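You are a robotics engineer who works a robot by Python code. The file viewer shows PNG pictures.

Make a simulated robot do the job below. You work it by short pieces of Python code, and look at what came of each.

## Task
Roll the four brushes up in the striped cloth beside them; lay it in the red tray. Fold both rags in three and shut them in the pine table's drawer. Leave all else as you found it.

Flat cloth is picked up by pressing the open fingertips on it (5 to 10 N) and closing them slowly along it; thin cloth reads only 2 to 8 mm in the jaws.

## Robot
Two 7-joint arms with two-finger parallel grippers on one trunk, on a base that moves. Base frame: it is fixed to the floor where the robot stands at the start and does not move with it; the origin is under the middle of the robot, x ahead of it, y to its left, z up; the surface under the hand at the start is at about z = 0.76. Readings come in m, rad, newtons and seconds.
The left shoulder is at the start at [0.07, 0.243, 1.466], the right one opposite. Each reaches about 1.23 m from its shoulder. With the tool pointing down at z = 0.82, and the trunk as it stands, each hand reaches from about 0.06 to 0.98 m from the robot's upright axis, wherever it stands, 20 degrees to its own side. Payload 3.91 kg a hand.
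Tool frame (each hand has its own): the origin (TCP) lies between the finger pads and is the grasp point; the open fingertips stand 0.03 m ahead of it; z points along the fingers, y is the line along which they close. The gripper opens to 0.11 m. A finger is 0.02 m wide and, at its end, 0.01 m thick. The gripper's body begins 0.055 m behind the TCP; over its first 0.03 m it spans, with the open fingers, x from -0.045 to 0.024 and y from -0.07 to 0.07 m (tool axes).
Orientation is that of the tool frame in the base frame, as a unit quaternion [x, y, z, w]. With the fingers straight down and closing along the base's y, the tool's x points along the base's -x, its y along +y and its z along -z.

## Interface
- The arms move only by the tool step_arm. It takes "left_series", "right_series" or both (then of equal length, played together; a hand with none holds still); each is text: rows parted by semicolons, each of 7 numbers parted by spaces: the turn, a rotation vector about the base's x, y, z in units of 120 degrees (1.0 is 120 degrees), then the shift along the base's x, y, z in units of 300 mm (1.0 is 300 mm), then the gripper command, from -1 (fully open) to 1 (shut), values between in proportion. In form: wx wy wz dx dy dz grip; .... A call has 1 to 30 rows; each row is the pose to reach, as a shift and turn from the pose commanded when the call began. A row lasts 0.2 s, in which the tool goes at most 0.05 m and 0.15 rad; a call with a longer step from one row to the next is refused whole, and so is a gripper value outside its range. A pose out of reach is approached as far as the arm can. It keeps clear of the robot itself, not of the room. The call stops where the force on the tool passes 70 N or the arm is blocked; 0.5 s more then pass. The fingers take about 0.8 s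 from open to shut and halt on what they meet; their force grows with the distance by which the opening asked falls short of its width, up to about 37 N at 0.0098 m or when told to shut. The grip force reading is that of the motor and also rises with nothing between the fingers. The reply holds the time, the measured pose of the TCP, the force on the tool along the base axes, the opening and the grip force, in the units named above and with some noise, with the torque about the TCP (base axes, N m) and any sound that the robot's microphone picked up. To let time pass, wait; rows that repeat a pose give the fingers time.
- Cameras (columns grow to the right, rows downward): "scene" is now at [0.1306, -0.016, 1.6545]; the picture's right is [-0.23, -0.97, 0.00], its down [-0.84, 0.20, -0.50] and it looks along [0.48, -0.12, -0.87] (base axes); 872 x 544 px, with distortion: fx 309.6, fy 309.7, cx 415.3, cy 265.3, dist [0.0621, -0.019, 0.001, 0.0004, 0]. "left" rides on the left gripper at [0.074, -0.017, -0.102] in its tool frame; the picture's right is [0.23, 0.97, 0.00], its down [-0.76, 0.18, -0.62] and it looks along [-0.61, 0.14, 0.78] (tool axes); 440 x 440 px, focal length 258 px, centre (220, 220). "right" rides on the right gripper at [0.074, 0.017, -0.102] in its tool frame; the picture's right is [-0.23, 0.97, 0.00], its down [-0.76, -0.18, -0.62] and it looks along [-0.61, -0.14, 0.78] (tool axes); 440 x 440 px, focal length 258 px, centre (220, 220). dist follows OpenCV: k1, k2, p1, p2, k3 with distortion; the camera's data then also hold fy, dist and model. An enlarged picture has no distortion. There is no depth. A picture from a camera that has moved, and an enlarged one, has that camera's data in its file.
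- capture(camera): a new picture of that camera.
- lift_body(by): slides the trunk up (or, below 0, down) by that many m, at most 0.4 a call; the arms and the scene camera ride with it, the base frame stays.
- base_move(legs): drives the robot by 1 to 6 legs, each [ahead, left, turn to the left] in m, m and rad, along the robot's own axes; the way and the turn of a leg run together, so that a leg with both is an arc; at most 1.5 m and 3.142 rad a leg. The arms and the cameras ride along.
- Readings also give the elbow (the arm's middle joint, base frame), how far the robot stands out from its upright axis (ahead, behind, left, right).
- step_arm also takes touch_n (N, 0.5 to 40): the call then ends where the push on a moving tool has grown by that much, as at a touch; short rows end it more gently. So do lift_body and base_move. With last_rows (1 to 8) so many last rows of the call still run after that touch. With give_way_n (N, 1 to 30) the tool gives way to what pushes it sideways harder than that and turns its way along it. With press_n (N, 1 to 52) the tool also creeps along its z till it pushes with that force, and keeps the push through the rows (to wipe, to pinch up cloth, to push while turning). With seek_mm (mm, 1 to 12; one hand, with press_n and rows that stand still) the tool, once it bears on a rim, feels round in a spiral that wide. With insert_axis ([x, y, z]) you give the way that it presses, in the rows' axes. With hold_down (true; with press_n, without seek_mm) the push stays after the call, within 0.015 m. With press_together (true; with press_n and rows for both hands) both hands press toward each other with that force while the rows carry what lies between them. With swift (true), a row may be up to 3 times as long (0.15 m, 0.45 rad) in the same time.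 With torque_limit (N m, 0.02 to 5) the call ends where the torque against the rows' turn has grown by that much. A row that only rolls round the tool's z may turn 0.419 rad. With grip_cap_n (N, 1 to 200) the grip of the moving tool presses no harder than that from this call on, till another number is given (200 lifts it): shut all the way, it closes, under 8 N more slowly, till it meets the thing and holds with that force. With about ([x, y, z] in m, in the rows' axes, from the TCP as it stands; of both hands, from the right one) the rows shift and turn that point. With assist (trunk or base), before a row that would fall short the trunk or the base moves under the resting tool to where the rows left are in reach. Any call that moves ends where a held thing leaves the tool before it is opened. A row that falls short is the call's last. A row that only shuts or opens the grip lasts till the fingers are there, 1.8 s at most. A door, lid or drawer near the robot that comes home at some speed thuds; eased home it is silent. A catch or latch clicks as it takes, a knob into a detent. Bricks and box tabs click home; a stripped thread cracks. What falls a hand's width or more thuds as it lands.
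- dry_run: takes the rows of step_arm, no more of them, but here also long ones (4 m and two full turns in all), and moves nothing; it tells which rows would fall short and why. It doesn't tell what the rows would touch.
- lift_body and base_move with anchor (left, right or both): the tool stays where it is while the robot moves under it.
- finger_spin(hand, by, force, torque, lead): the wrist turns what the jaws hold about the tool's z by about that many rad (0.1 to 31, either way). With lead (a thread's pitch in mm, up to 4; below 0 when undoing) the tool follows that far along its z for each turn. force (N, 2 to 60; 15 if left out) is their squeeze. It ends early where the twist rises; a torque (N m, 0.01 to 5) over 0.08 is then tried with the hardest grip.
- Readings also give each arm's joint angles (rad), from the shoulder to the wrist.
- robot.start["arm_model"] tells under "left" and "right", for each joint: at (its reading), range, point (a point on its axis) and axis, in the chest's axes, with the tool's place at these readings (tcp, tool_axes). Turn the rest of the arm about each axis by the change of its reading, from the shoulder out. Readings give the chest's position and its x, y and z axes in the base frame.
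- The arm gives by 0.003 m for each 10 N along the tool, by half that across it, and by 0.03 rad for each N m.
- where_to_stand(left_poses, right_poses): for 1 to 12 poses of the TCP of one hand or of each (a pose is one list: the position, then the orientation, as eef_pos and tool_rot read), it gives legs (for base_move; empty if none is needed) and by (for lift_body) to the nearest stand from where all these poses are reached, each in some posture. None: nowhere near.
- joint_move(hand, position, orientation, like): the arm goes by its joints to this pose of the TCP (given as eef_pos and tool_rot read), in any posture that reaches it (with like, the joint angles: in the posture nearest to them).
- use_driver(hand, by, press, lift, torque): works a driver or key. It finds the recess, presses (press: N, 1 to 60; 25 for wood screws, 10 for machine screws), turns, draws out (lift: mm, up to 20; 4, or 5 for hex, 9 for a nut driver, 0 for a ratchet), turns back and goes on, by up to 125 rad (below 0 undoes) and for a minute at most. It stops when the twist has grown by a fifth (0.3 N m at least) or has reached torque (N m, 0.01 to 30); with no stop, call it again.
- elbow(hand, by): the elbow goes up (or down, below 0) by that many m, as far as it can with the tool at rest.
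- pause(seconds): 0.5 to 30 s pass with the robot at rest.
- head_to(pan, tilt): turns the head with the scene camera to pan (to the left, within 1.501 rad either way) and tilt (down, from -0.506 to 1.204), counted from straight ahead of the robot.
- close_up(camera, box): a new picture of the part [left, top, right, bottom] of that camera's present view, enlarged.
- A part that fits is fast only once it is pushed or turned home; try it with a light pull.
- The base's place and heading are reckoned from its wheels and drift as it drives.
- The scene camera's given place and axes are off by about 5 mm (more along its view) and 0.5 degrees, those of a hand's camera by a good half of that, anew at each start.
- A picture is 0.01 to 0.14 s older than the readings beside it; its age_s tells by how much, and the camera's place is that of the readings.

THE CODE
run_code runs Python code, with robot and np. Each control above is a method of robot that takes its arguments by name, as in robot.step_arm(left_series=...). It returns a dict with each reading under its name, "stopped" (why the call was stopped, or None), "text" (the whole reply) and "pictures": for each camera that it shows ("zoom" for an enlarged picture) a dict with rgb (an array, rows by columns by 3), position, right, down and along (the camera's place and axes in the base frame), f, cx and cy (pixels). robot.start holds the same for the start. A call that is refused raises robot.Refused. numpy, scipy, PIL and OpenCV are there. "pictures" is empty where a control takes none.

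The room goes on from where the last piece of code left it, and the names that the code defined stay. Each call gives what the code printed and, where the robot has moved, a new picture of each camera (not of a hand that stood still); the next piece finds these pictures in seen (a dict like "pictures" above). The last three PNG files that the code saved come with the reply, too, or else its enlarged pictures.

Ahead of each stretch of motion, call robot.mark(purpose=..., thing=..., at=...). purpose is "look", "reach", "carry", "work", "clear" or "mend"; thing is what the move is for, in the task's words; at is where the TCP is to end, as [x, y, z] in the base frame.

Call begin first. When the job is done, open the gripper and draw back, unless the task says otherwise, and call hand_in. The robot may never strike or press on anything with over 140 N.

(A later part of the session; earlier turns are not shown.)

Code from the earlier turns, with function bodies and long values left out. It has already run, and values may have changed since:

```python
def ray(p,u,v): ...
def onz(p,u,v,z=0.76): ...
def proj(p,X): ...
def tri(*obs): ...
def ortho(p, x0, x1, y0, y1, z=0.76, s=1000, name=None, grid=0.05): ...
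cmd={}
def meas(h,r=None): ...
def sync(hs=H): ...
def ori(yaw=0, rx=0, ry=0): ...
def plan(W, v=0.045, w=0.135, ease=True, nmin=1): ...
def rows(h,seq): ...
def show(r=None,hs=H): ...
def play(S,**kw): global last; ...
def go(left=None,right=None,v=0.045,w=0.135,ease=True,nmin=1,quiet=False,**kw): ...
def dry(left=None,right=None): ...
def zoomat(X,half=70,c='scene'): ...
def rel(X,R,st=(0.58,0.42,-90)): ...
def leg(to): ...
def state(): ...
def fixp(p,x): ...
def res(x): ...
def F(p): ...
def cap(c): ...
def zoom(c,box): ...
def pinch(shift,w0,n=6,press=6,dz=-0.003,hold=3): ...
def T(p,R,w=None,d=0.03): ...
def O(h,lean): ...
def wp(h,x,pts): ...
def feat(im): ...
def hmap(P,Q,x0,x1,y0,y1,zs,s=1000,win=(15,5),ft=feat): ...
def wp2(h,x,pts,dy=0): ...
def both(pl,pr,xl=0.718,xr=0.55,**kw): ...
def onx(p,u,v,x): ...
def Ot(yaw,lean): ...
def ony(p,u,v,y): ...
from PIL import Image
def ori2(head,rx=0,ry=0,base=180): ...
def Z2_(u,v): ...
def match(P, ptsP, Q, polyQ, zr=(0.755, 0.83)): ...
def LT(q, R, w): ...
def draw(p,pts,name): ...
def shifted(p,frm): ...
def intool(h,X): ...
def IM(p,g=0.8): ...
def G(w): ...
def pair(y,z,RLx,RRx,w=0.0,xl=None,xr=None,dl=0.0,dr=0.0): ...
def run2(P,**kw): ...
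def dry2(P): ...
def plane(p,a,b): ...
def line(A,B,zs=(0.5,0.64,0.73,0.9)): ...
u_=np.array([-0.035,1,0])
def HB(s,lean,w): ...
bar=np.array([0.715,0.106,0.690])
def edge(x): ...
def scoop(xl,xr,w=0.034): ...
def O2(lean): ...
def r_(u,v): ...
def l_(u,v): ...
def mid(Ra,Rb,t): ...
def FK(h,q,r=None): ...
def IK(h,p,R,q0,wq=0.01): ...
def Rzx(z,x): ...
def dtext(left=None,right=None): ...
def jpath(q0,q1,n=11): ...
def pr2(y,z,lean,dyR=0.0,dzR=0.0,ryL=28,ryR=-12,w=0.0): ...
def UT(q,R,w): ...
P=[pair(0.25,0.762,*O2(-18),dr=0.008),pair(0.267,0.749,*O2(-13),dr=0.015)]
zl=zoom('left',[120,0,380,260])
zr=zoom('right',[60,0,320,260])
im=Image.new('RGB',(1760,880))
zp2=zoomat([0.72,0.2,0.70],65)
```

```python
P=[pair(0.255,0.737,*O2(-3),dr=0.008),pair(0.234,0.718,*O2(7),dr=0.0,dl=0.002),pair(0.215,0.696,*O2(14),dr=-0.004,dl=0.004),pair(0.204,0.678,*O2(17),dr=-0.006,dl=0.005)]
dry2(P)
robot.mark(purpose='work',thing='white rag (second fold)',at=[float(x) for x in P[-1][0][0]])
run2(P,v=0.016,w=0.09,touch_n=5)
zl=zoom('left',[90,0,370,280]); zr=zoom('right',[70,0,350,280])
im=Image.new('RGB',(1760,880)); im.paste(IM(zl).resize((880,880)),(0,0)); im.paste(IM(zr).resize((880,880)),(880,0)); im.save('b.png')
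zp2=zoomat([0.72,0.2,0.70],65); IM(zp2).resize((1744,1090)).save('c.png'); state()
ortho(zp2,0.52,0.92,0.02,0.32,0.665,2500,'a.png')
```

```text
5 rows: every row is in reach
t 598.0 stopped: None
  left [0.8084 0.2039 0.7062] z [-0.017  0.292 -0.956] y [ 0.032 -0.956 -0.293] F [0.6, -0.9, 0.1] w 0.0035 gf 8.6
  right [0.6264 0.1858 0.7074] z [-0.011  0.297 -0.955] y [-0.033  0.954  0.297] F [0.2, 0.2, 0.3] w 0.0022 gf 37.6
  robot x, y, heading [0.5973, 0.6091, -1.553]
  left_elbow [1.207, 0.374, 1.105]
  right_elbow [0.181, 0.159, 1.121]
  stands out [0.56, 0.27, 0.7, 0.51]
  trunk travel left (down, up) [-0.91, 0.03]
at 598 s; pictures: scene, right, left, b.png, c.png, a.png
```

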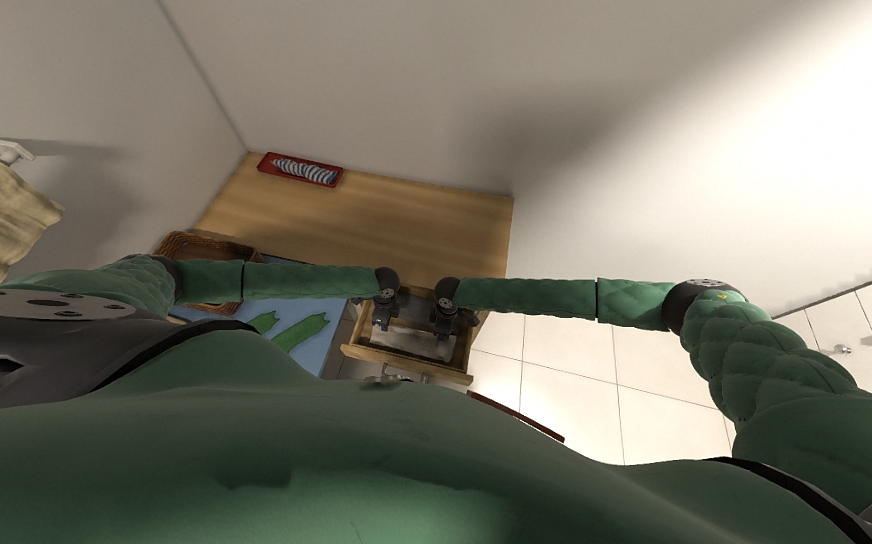

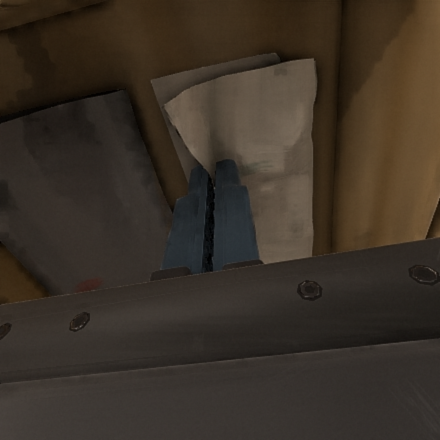

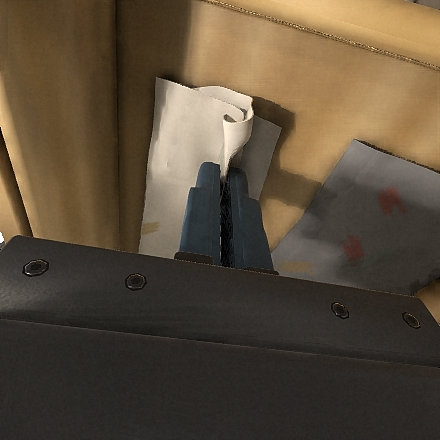

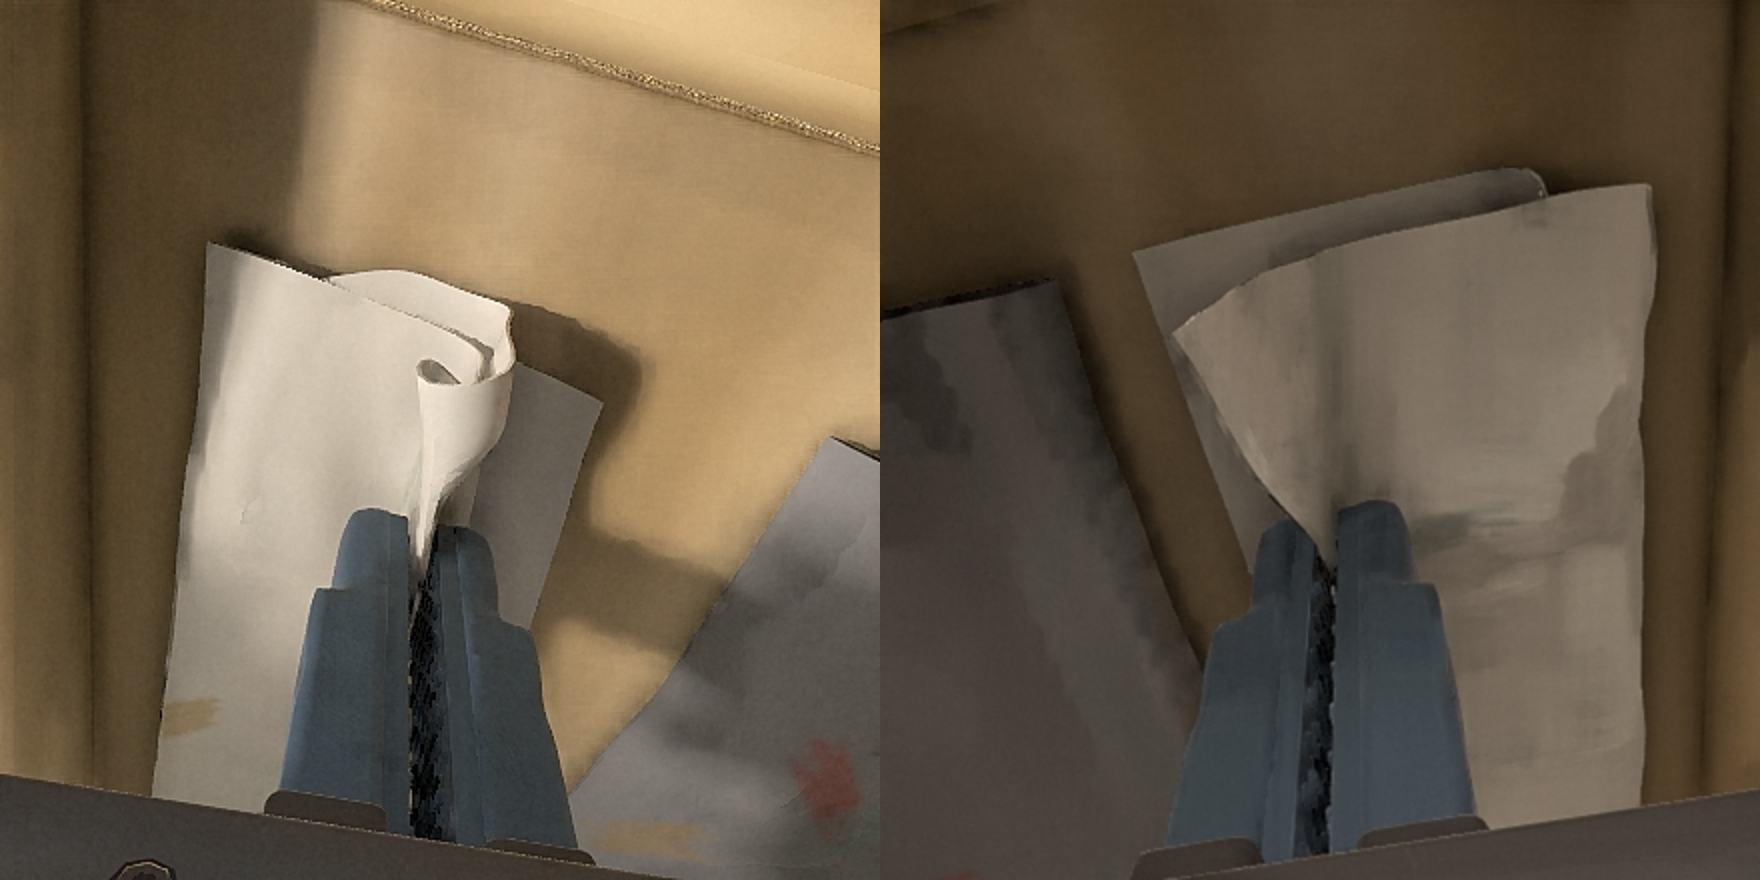

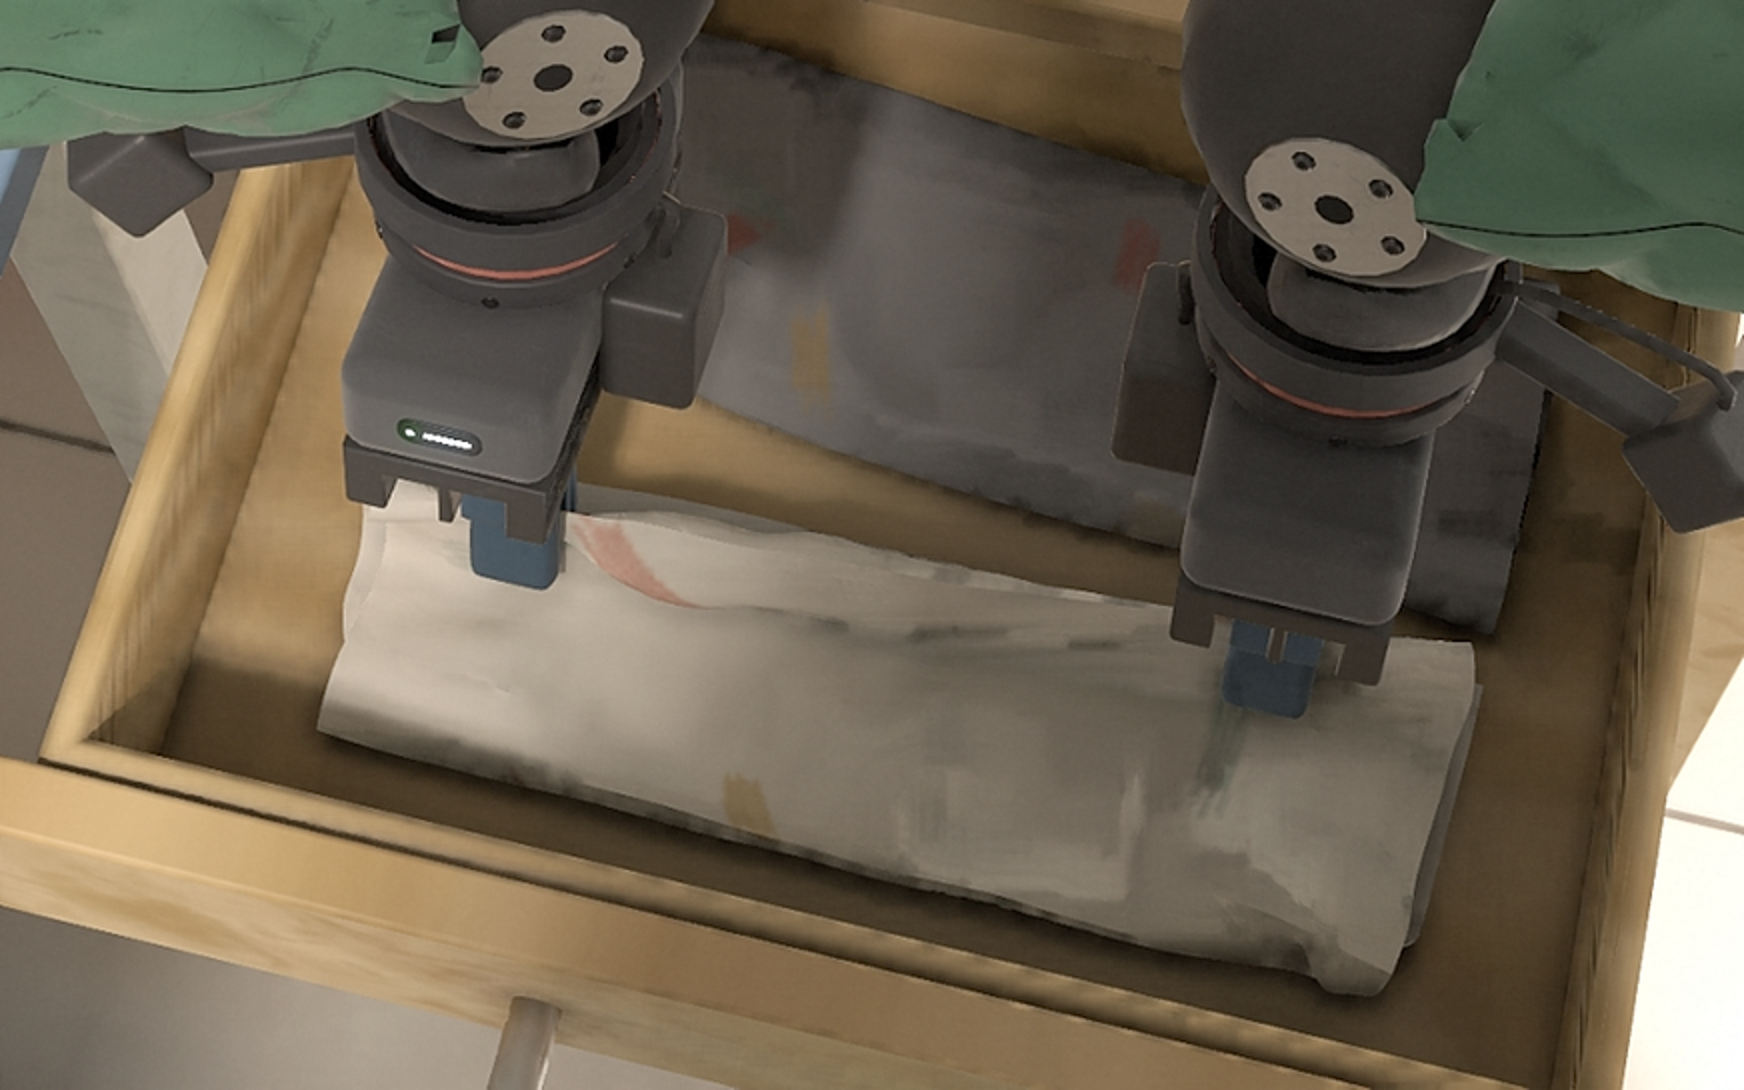

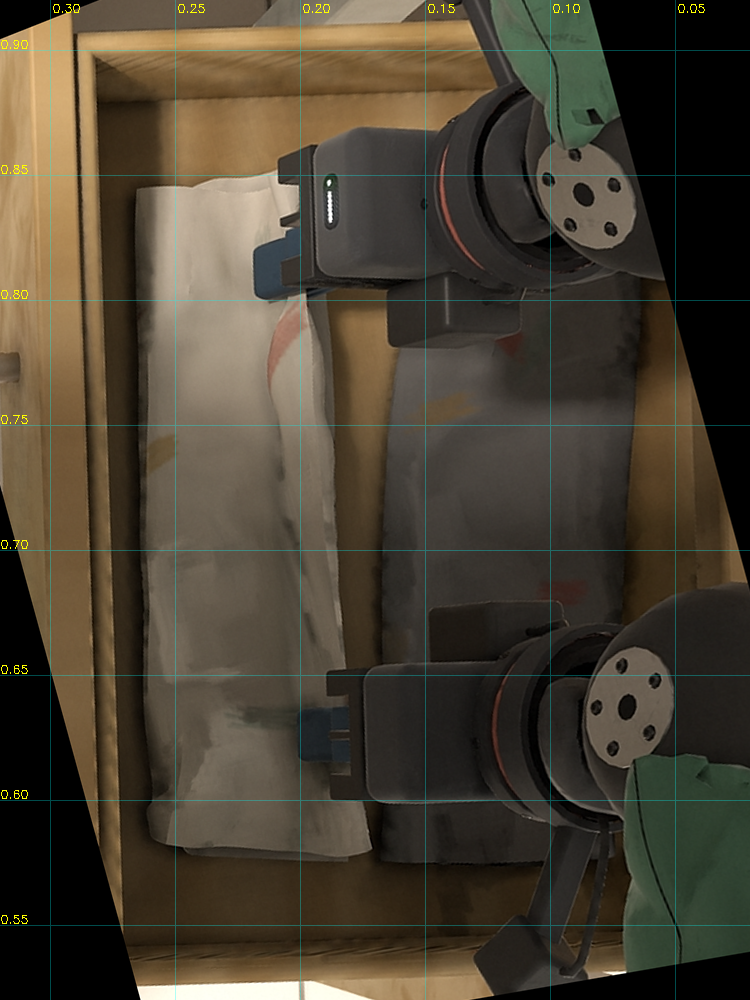

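```python
run2([pair(0.207,0.671,*O2(17),dr=-0.005,dl=0.005)],v=0.006,touch_n=4,quiet=True)
def tipof(h): return cmd[h][0]+0.03*cmd[h][1].apply([0,0,1])
qL=tipof('left'); qR=tipof('right'); print(qL,qR)
def NT(q,R,w):
    # waypoint from the pad tip of the finger on the robot's side
    c=R.apply([0,1,0]); c=c if c[1]>0 else -c
    return T(np.array(q,float)-c*w/2,R,w)
A,B=O2(8); A2,B2=O2(0)
robot.mark(purpose='clear',thing='white rag',at=[float(x) for x in NT(qL+[0,0,0.004],A2,0.045)[0]])
go(left=[NT(qL+[0,0.003,0.003],A,0.022),NT(qL+[0,0.002,0.004],A2,0.046)],right=[NT(qR+[0,0.003,0.003],B,0.022),NT(qR+[0,0.002,0.004],B2,0.046)],nmin=6,touch_n=5)
zl=zoom('left',[90,0,370,280]); zr=zoom('right',[70,0,350,280])
im=Image.new('RGB',(1760,880)); im.paste(IM(zl).resize((880,880)),(0,0)); im.paste(IM(zr).resize((880,880)),(880,0)); im.save('b.png')
zp2=zoomat([0.72,0.2,0.70],65); IM(zp2).resize((1744,1090)).save('c.png'); state()
```

```text
[0.808  0.2154 0.671 ] [0.626  0.1991 0.671 ]
t 600.7 stopped: None
  left [0.8084 0.1949 0.7048] z [-0.006 -0.002 -1.   ] y [ 0.034 -0.999  0.002] F [0.4, -0.5, 0.1] w 0.0465 gf 0.0
  right [0.6273 0.1781 0.7049] z [-0.002  0.004 -1.   ] y [-0.034  0.999  0.004] F [-0.1, 0.4, 0.0] w 0.0462 gf 0.0
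  robot x, y, heading [0.5973, 0.6091, -1.553]
  left_elbow [1.218, 0.398, 1.107]
  right_elbow [0.177, 0.163, 1.12]
  stands out [0.54, 0.27, 0.71, 0.51]
  trunk travel left (down, up) [-0.91, 0.03]
at 601 s; pictures: scene, right, left, b.png, c.png
```

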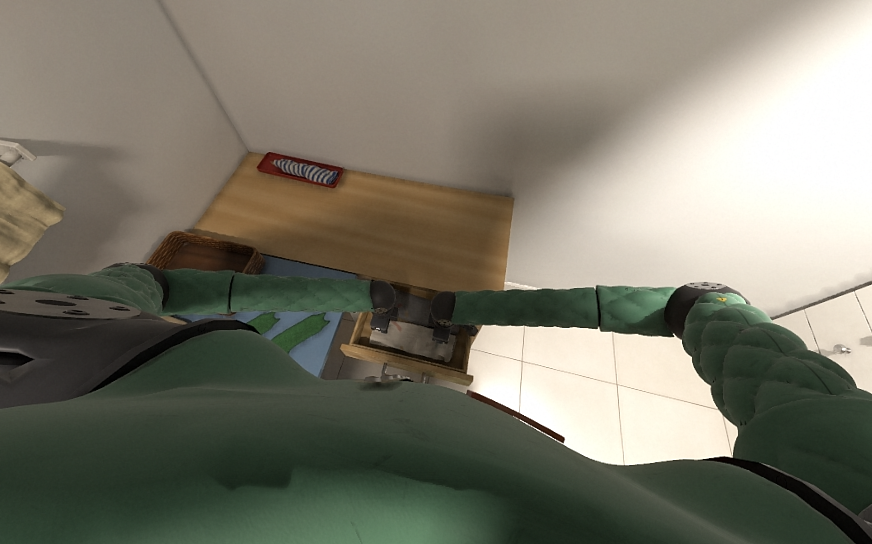

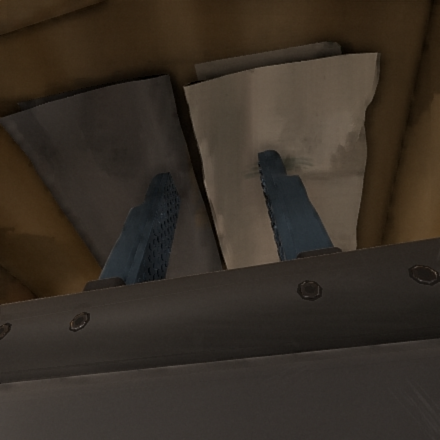

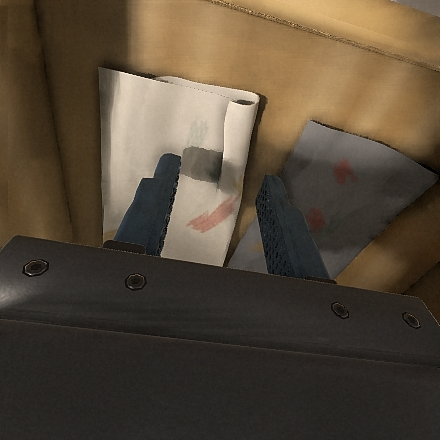

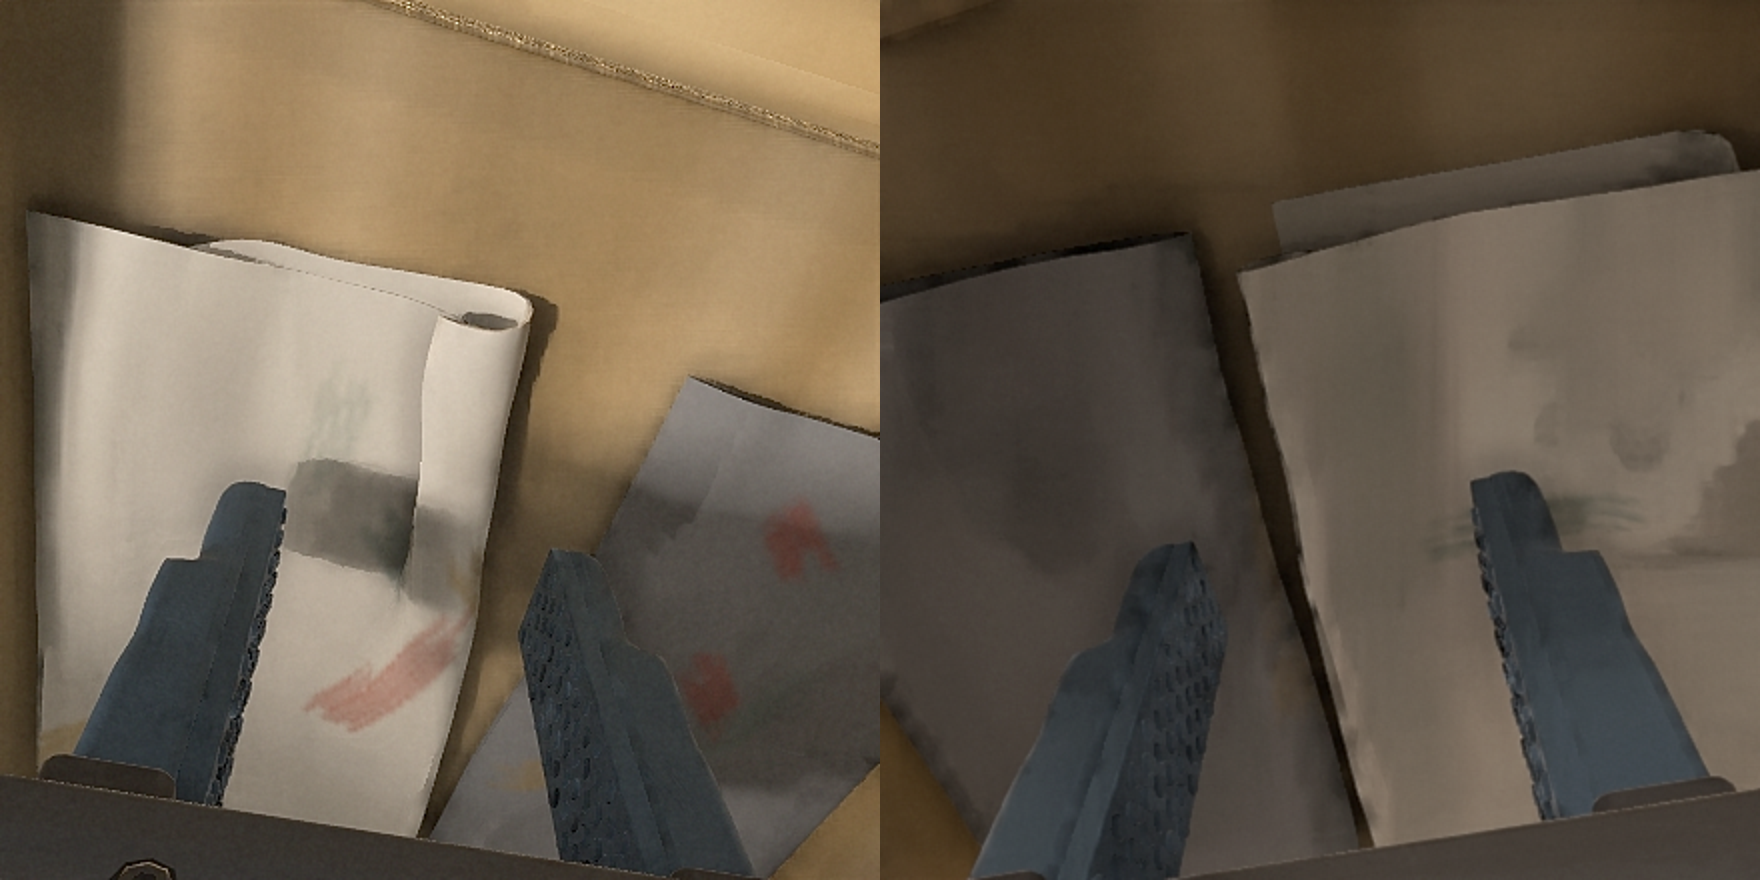

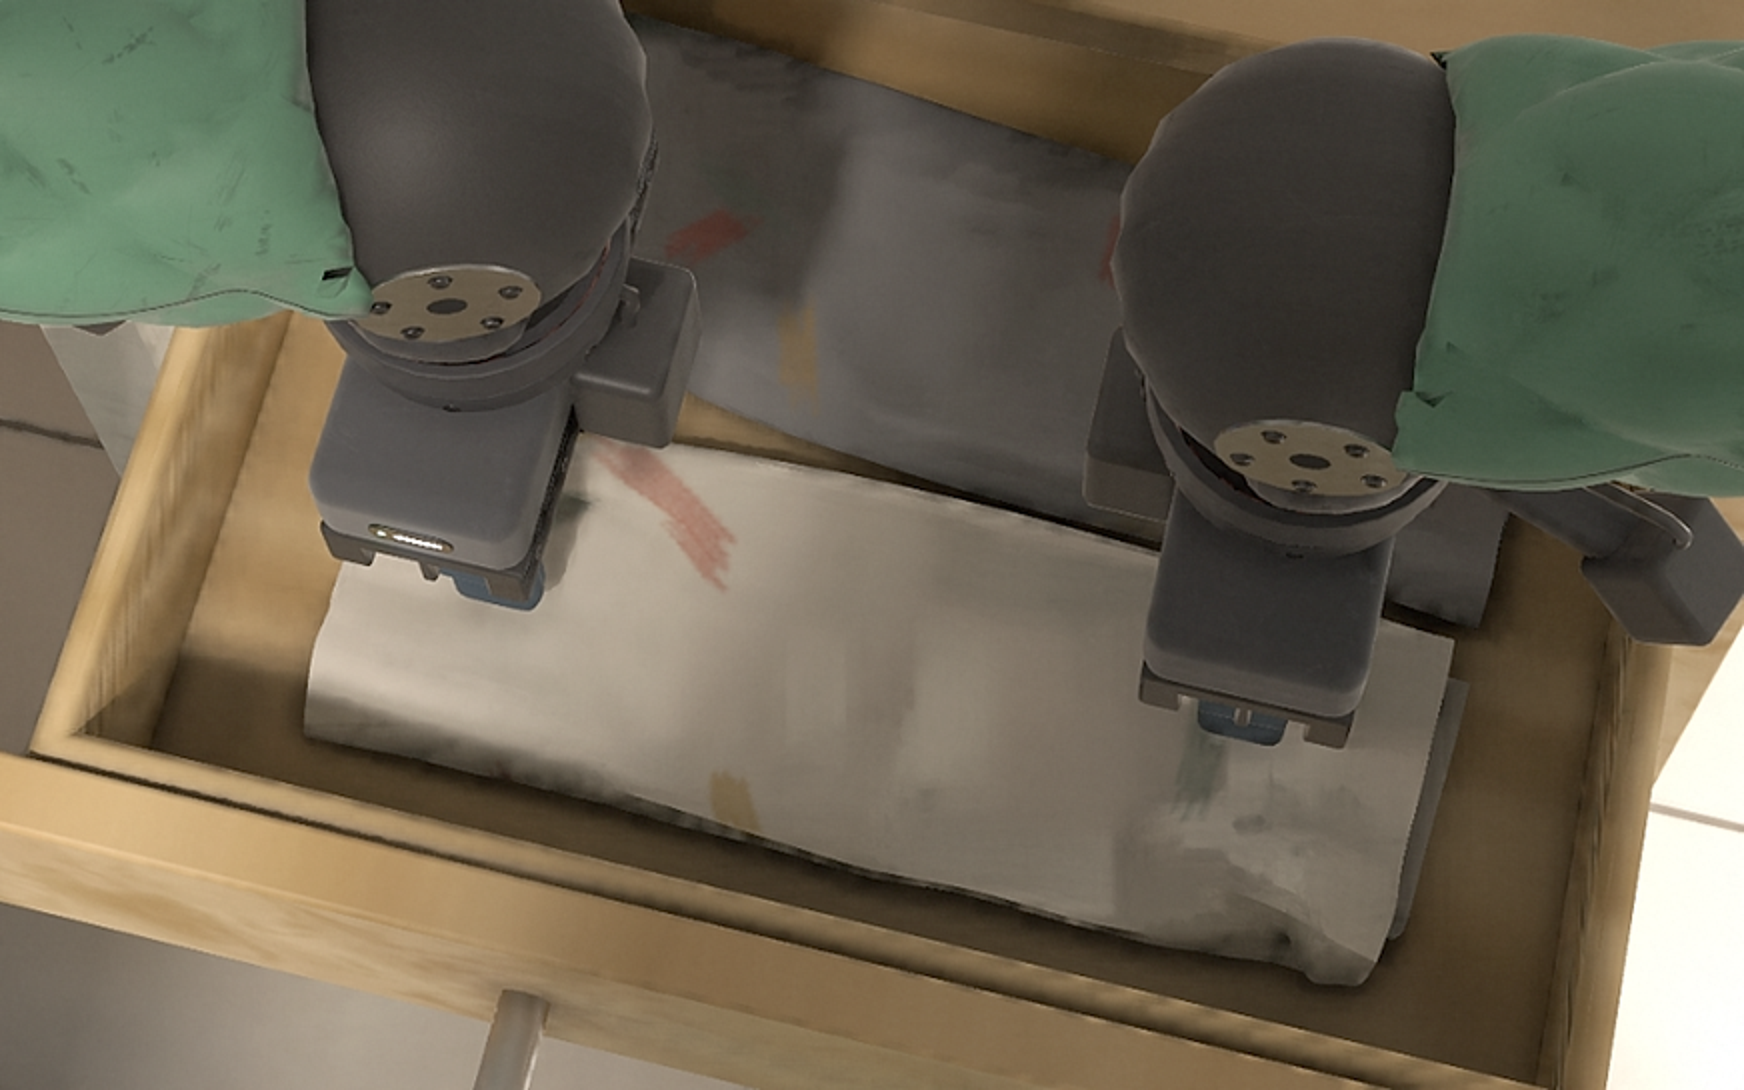

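```python
qL=tipof('left'); qR=tipof('right')
Rh=ori2(2,-20,0,base=0); zh=Rh.apply([0,0,1])
ph=HB(0.25,20,0.04)[0]; print(ph)
Lp=[T(qL+[0,0.002,0.045],A2,0.046),T([0.835,0.2,0.84],A2,0.06),T([0.89,0.2,0.97],A2,0.08),T([0.92,0.2,1.02],A2,0.09)]
Rp=[T(qR+[0,0.004,0.045],B2,0.046),T([0.65,0.25,0.785],ori2(2,-6,0,base=0),0.042),T([0.69,0.335,0.785],ori2(2,-12,0,base=0),0.04),(ph+[0,0.006,0.075],ori2(2,-15,0,base=0),0.04)]
dry(left=Lp,right=Rp+[HB(0.25,20,0.04)])
dry(right=Rp+[HB(0.25,20,0.04),HB(0.19,27,0.028),HB(0.07,50,0.028),HB(0,55,0.028)])
```

```text
[0.7061 0.3601 0.7013]
13 rows: every row is in reach
16 rows: every row is in reach
at 601 s; pictures: scene
```

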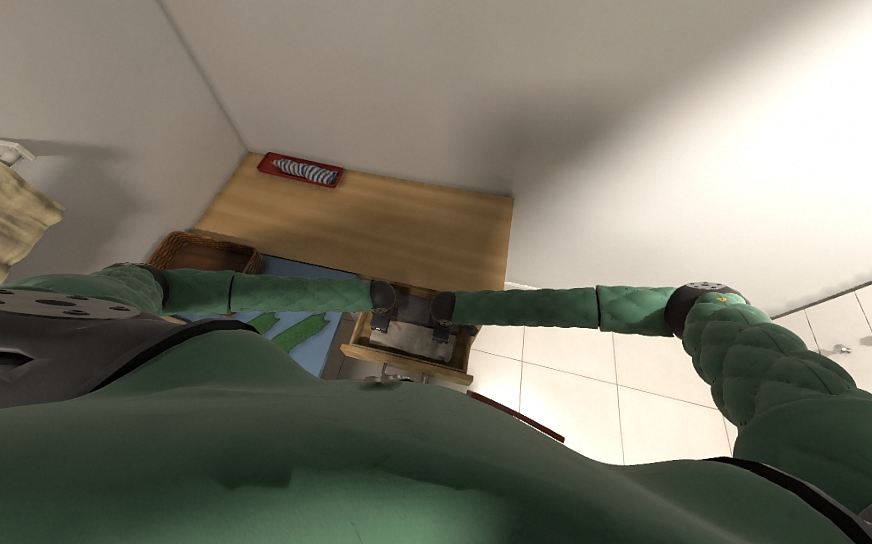

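```python
robot.mark(purpose='reach',thing='drawer handle',at=[float(x) for x in ph])
go(left=Lp,right=Rp,v=0.04)
state()
zp2=zoomat([0.72,0.18,0.68],65); IM(zp2).resize((1744,1090)).save('c.png')
ortho(zp2,0.52,0.92,0.02,0.36,0.665,2500,'a.png')
pr=cap('right'); IM(pr).resize((880,880)).save('b.png')
```

```text
t 603.4 stopped: None
  left [0.9199 0.1999 1.0493] z [-0.004 -0.    -1.   ] y [ 0.034 -0.999 -0.   ] F [0.3, -0.4, 0.1] w 0.0905 gf 0.1
  right [0.7063 0.3663 0.7763] z [ 0.006 -0.252 -0.968] y [-0.031  0.967 -0.252] F [0.0, 0.2, 0.2] w 0.0403 gf 0.1
  robot x, y, heading [0.5973, 0.6091, -1.553]
  left_elbow [1.353, 0.439, 1.324]
  right_elbow [0.26, 0.201, 1.053]
  stands out [0.51, 0.27, 0.84, 0.43]
  trunk travel left (down, up) [-0.91, 0.03]
at 603 s; pictures: scene, right, left, c.png, a.png, b.png
```

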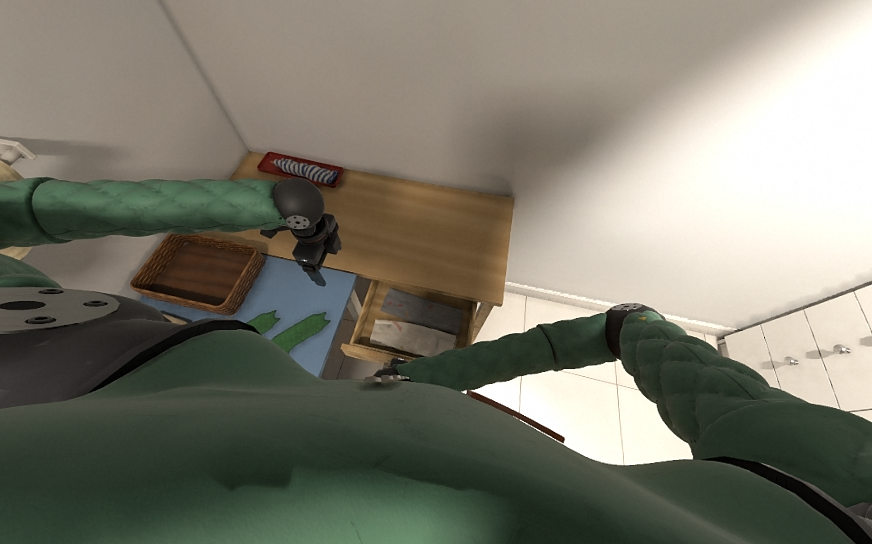

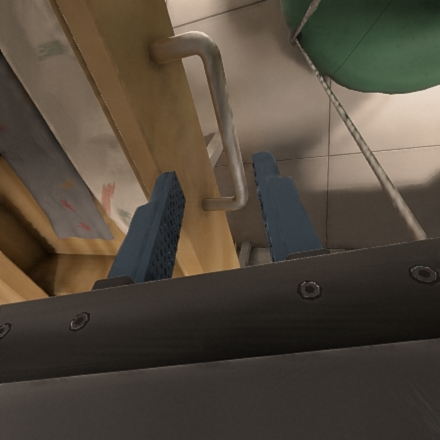

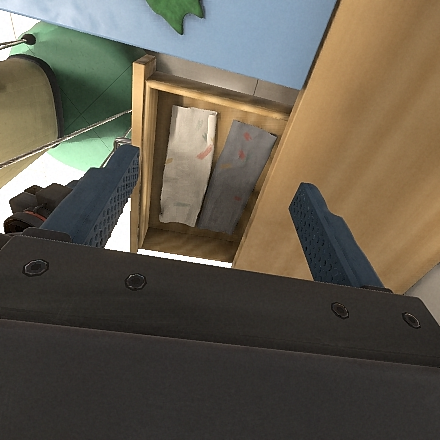

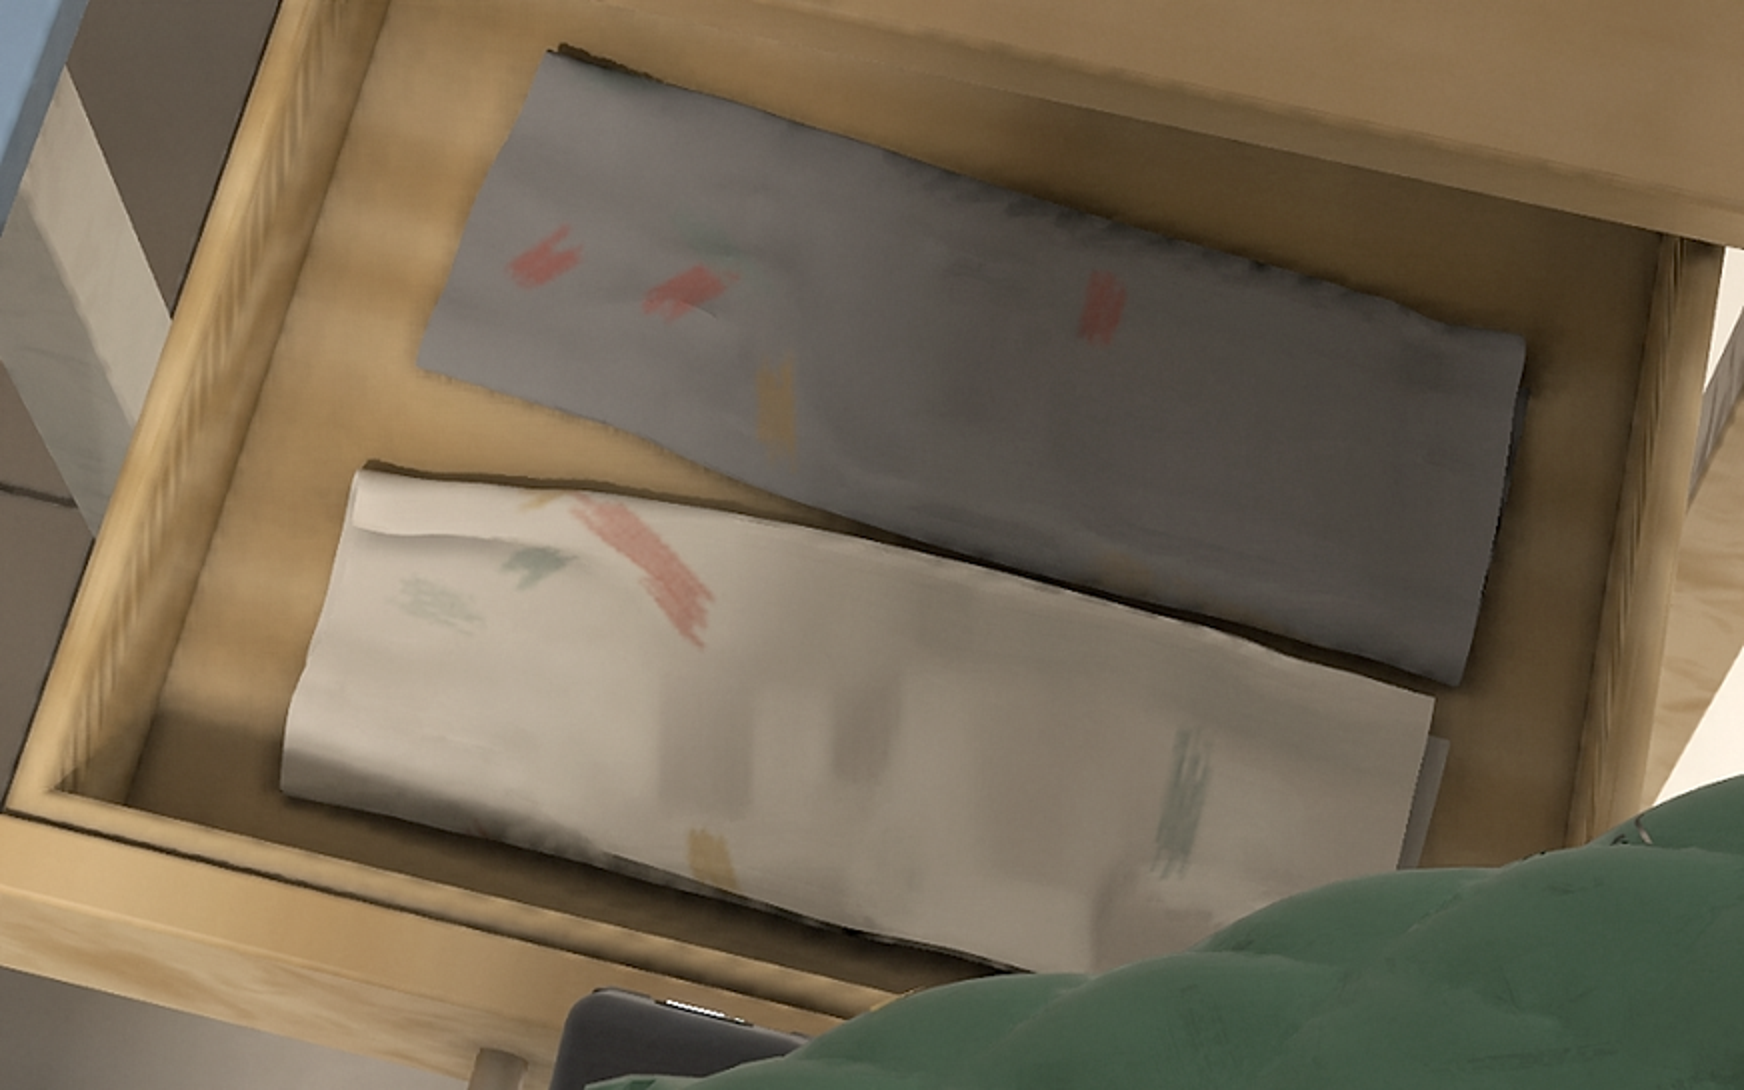

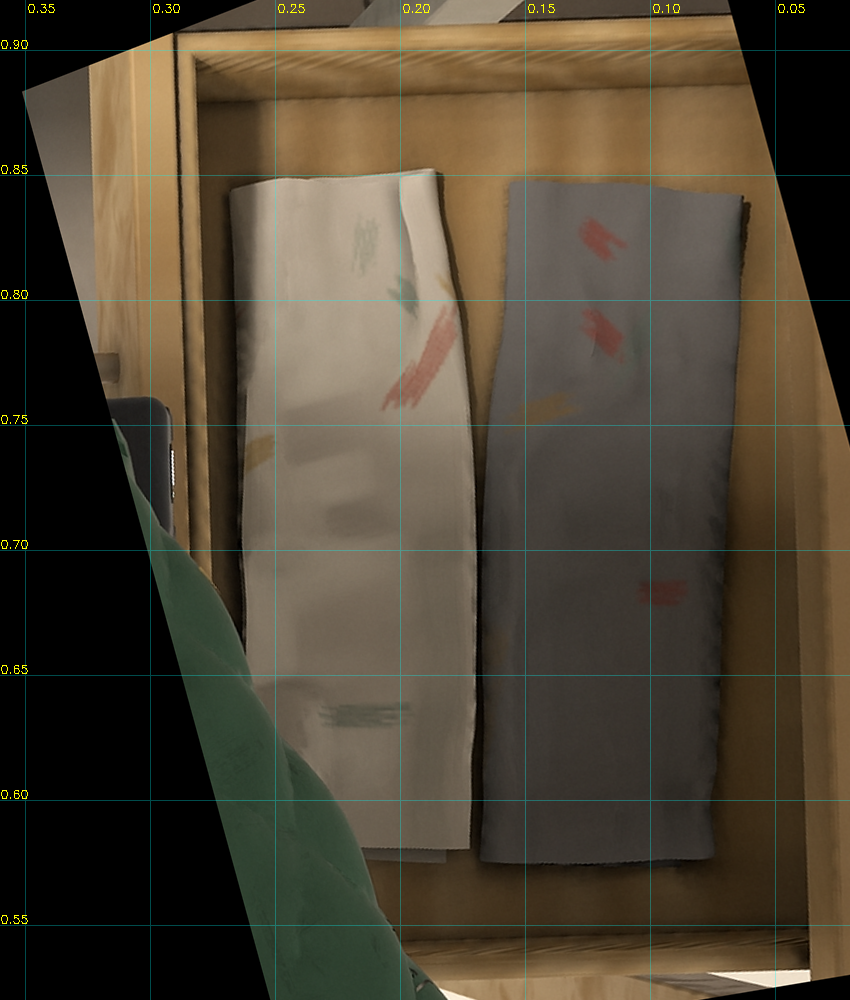

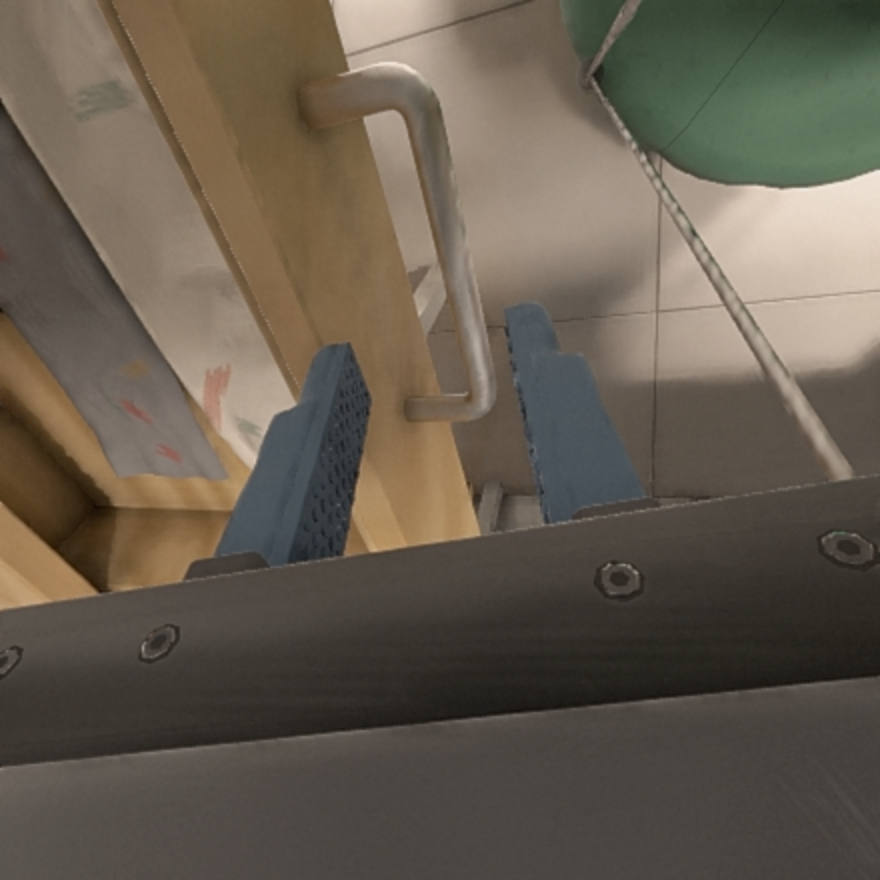

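```python
print([onz(pr,u/2,v/2,0.69).round(4) for u,v in ((428,140),(455,260),(480,380))], bar+0.25*u_)
print('posts at panel',[onz(pr,u/2,v/2,0.69).round(4) for u,v in ((308,106),(408,408))])
b=onz(pr,455/2,260/2,0.69); s0=(b[1]+0.035*(0.706-b[0])-bar[1]); print('s',s0)
if abs(s0-0.25)<0.008:
    go(right=[(HB(s0,20,0.036)[0]-0.035*zh,ori2(2,-18,0,base=0),0.036),HB(s0,20,0.034)],v=0.025,touch_n=6)
    IM(cap('right')).resize((880,880)).save('b.png'); state()
```

```text
[array([0.6593, 0.3499, 0.69  ]), array([0.6989, 0.3515, 0.69  ]), array([0.7517, 0.3528, 0.69  ])] [0.7062 0.356  0.69  ]
posts at panel [array([0.6435, 0.312 , 0.69  ]), array([0.7662, 0.3158, 0.69  ])]
s 0.24576630058007348
t 606.9 stopped: None
  right [0.7059 0.3563 0.7021] z [ 0.016 -0.337 -0.941] y [-0.032  0.941 -0.337] F [-0.1, 0.3, 0.4] w 0.0343 gf 0.0
  robot x, y, heading [0.5973, 0.6091, -1.553]
  left_elbow [1.353, 0.438, 1.323]
  right_elbow [0.272, 0.217, 1.038]
  stands out [0.5, 0.27, 0.84, 0.41]
  trunk travel left (down, up) [-0.91, 0.03]
at 607 s; pictures: scene, right, b.png
```

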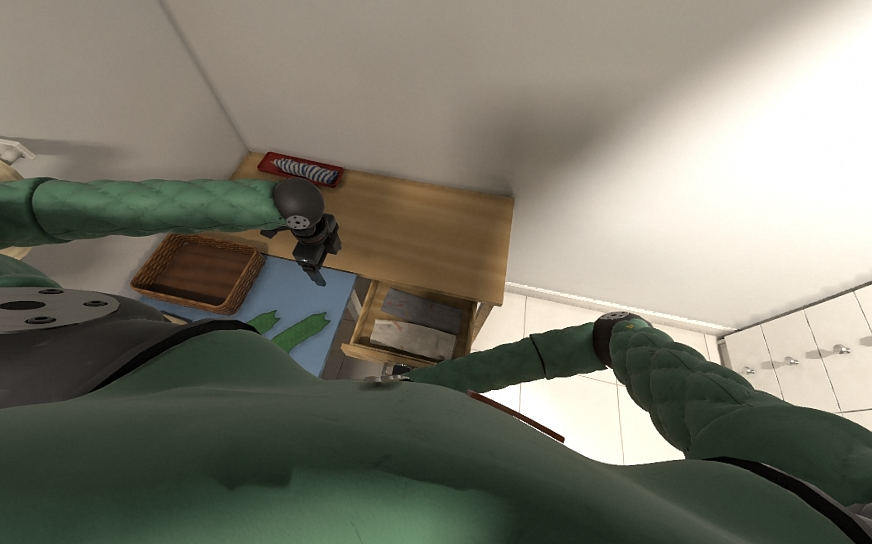

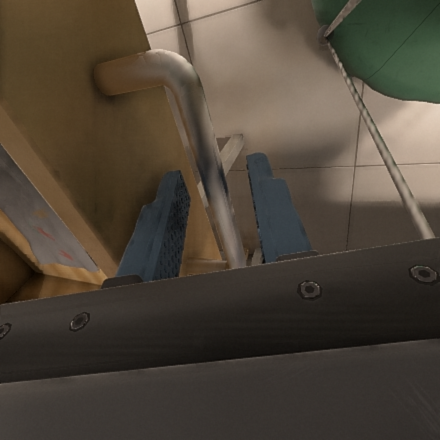

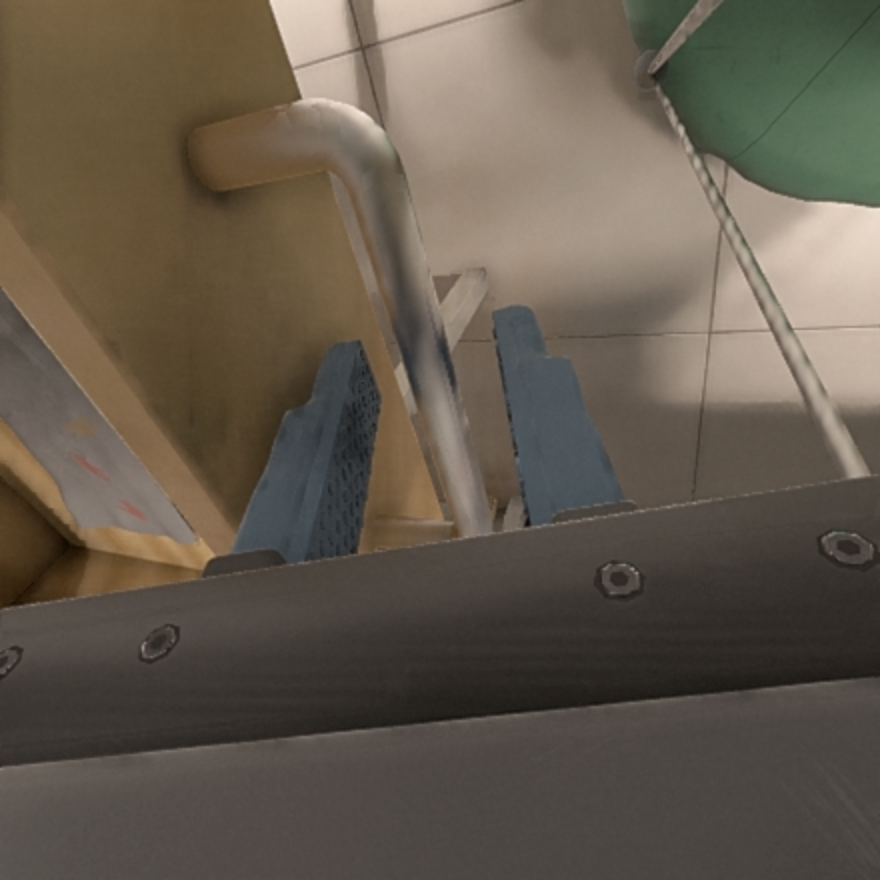

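```python
go(right=[HB(s0,20,0.0)],nmin=3,grip_cap_n=25)
robot.mark(purpose='work',thing='drawer (shut it)',at=[float(x) for x in HB(0,55,0)[0]])
go(right=[HB(0.19,27,0.0),HB(0.07,50,0.0),HB(0.02,54,0.0)],v=0.02)
state(); print(cmd['right'][0])
IM(cap('right')).resize((880,880)).save('b.png')
```

```text
t 608.8 stopped: None
  right [0.7063 0.3561 0.7019] z [ 0.013 -0.339 -0.941] y [-0.04   0.94  -0.339] F [1.4, -0.1, 0.5] w 0.0118 gf 21.6
t 611.6 stopped: None
  right [0.7141 0.1412 0.6959] z [ 0.03  -0.8   -0.599] y [-0.025  0.598 -0.801] F [1.3, 12.7, 0.0] w 0.012 gf 21.5
  robot x, y, heading [0.5973, 0.6091, -1.553]
  left_elbow [1.353, 0.438, 1.323]
  right_elbow [0.303, 0.164, 1.079]
  stands out [0.55, 0.27, 0.84, 0.39]
  trunk travel left (down, up) [-0.91, 0.03]
[0.714  0.1357 0.6971]
at 612 s; pictures: scene, right, b.png
```

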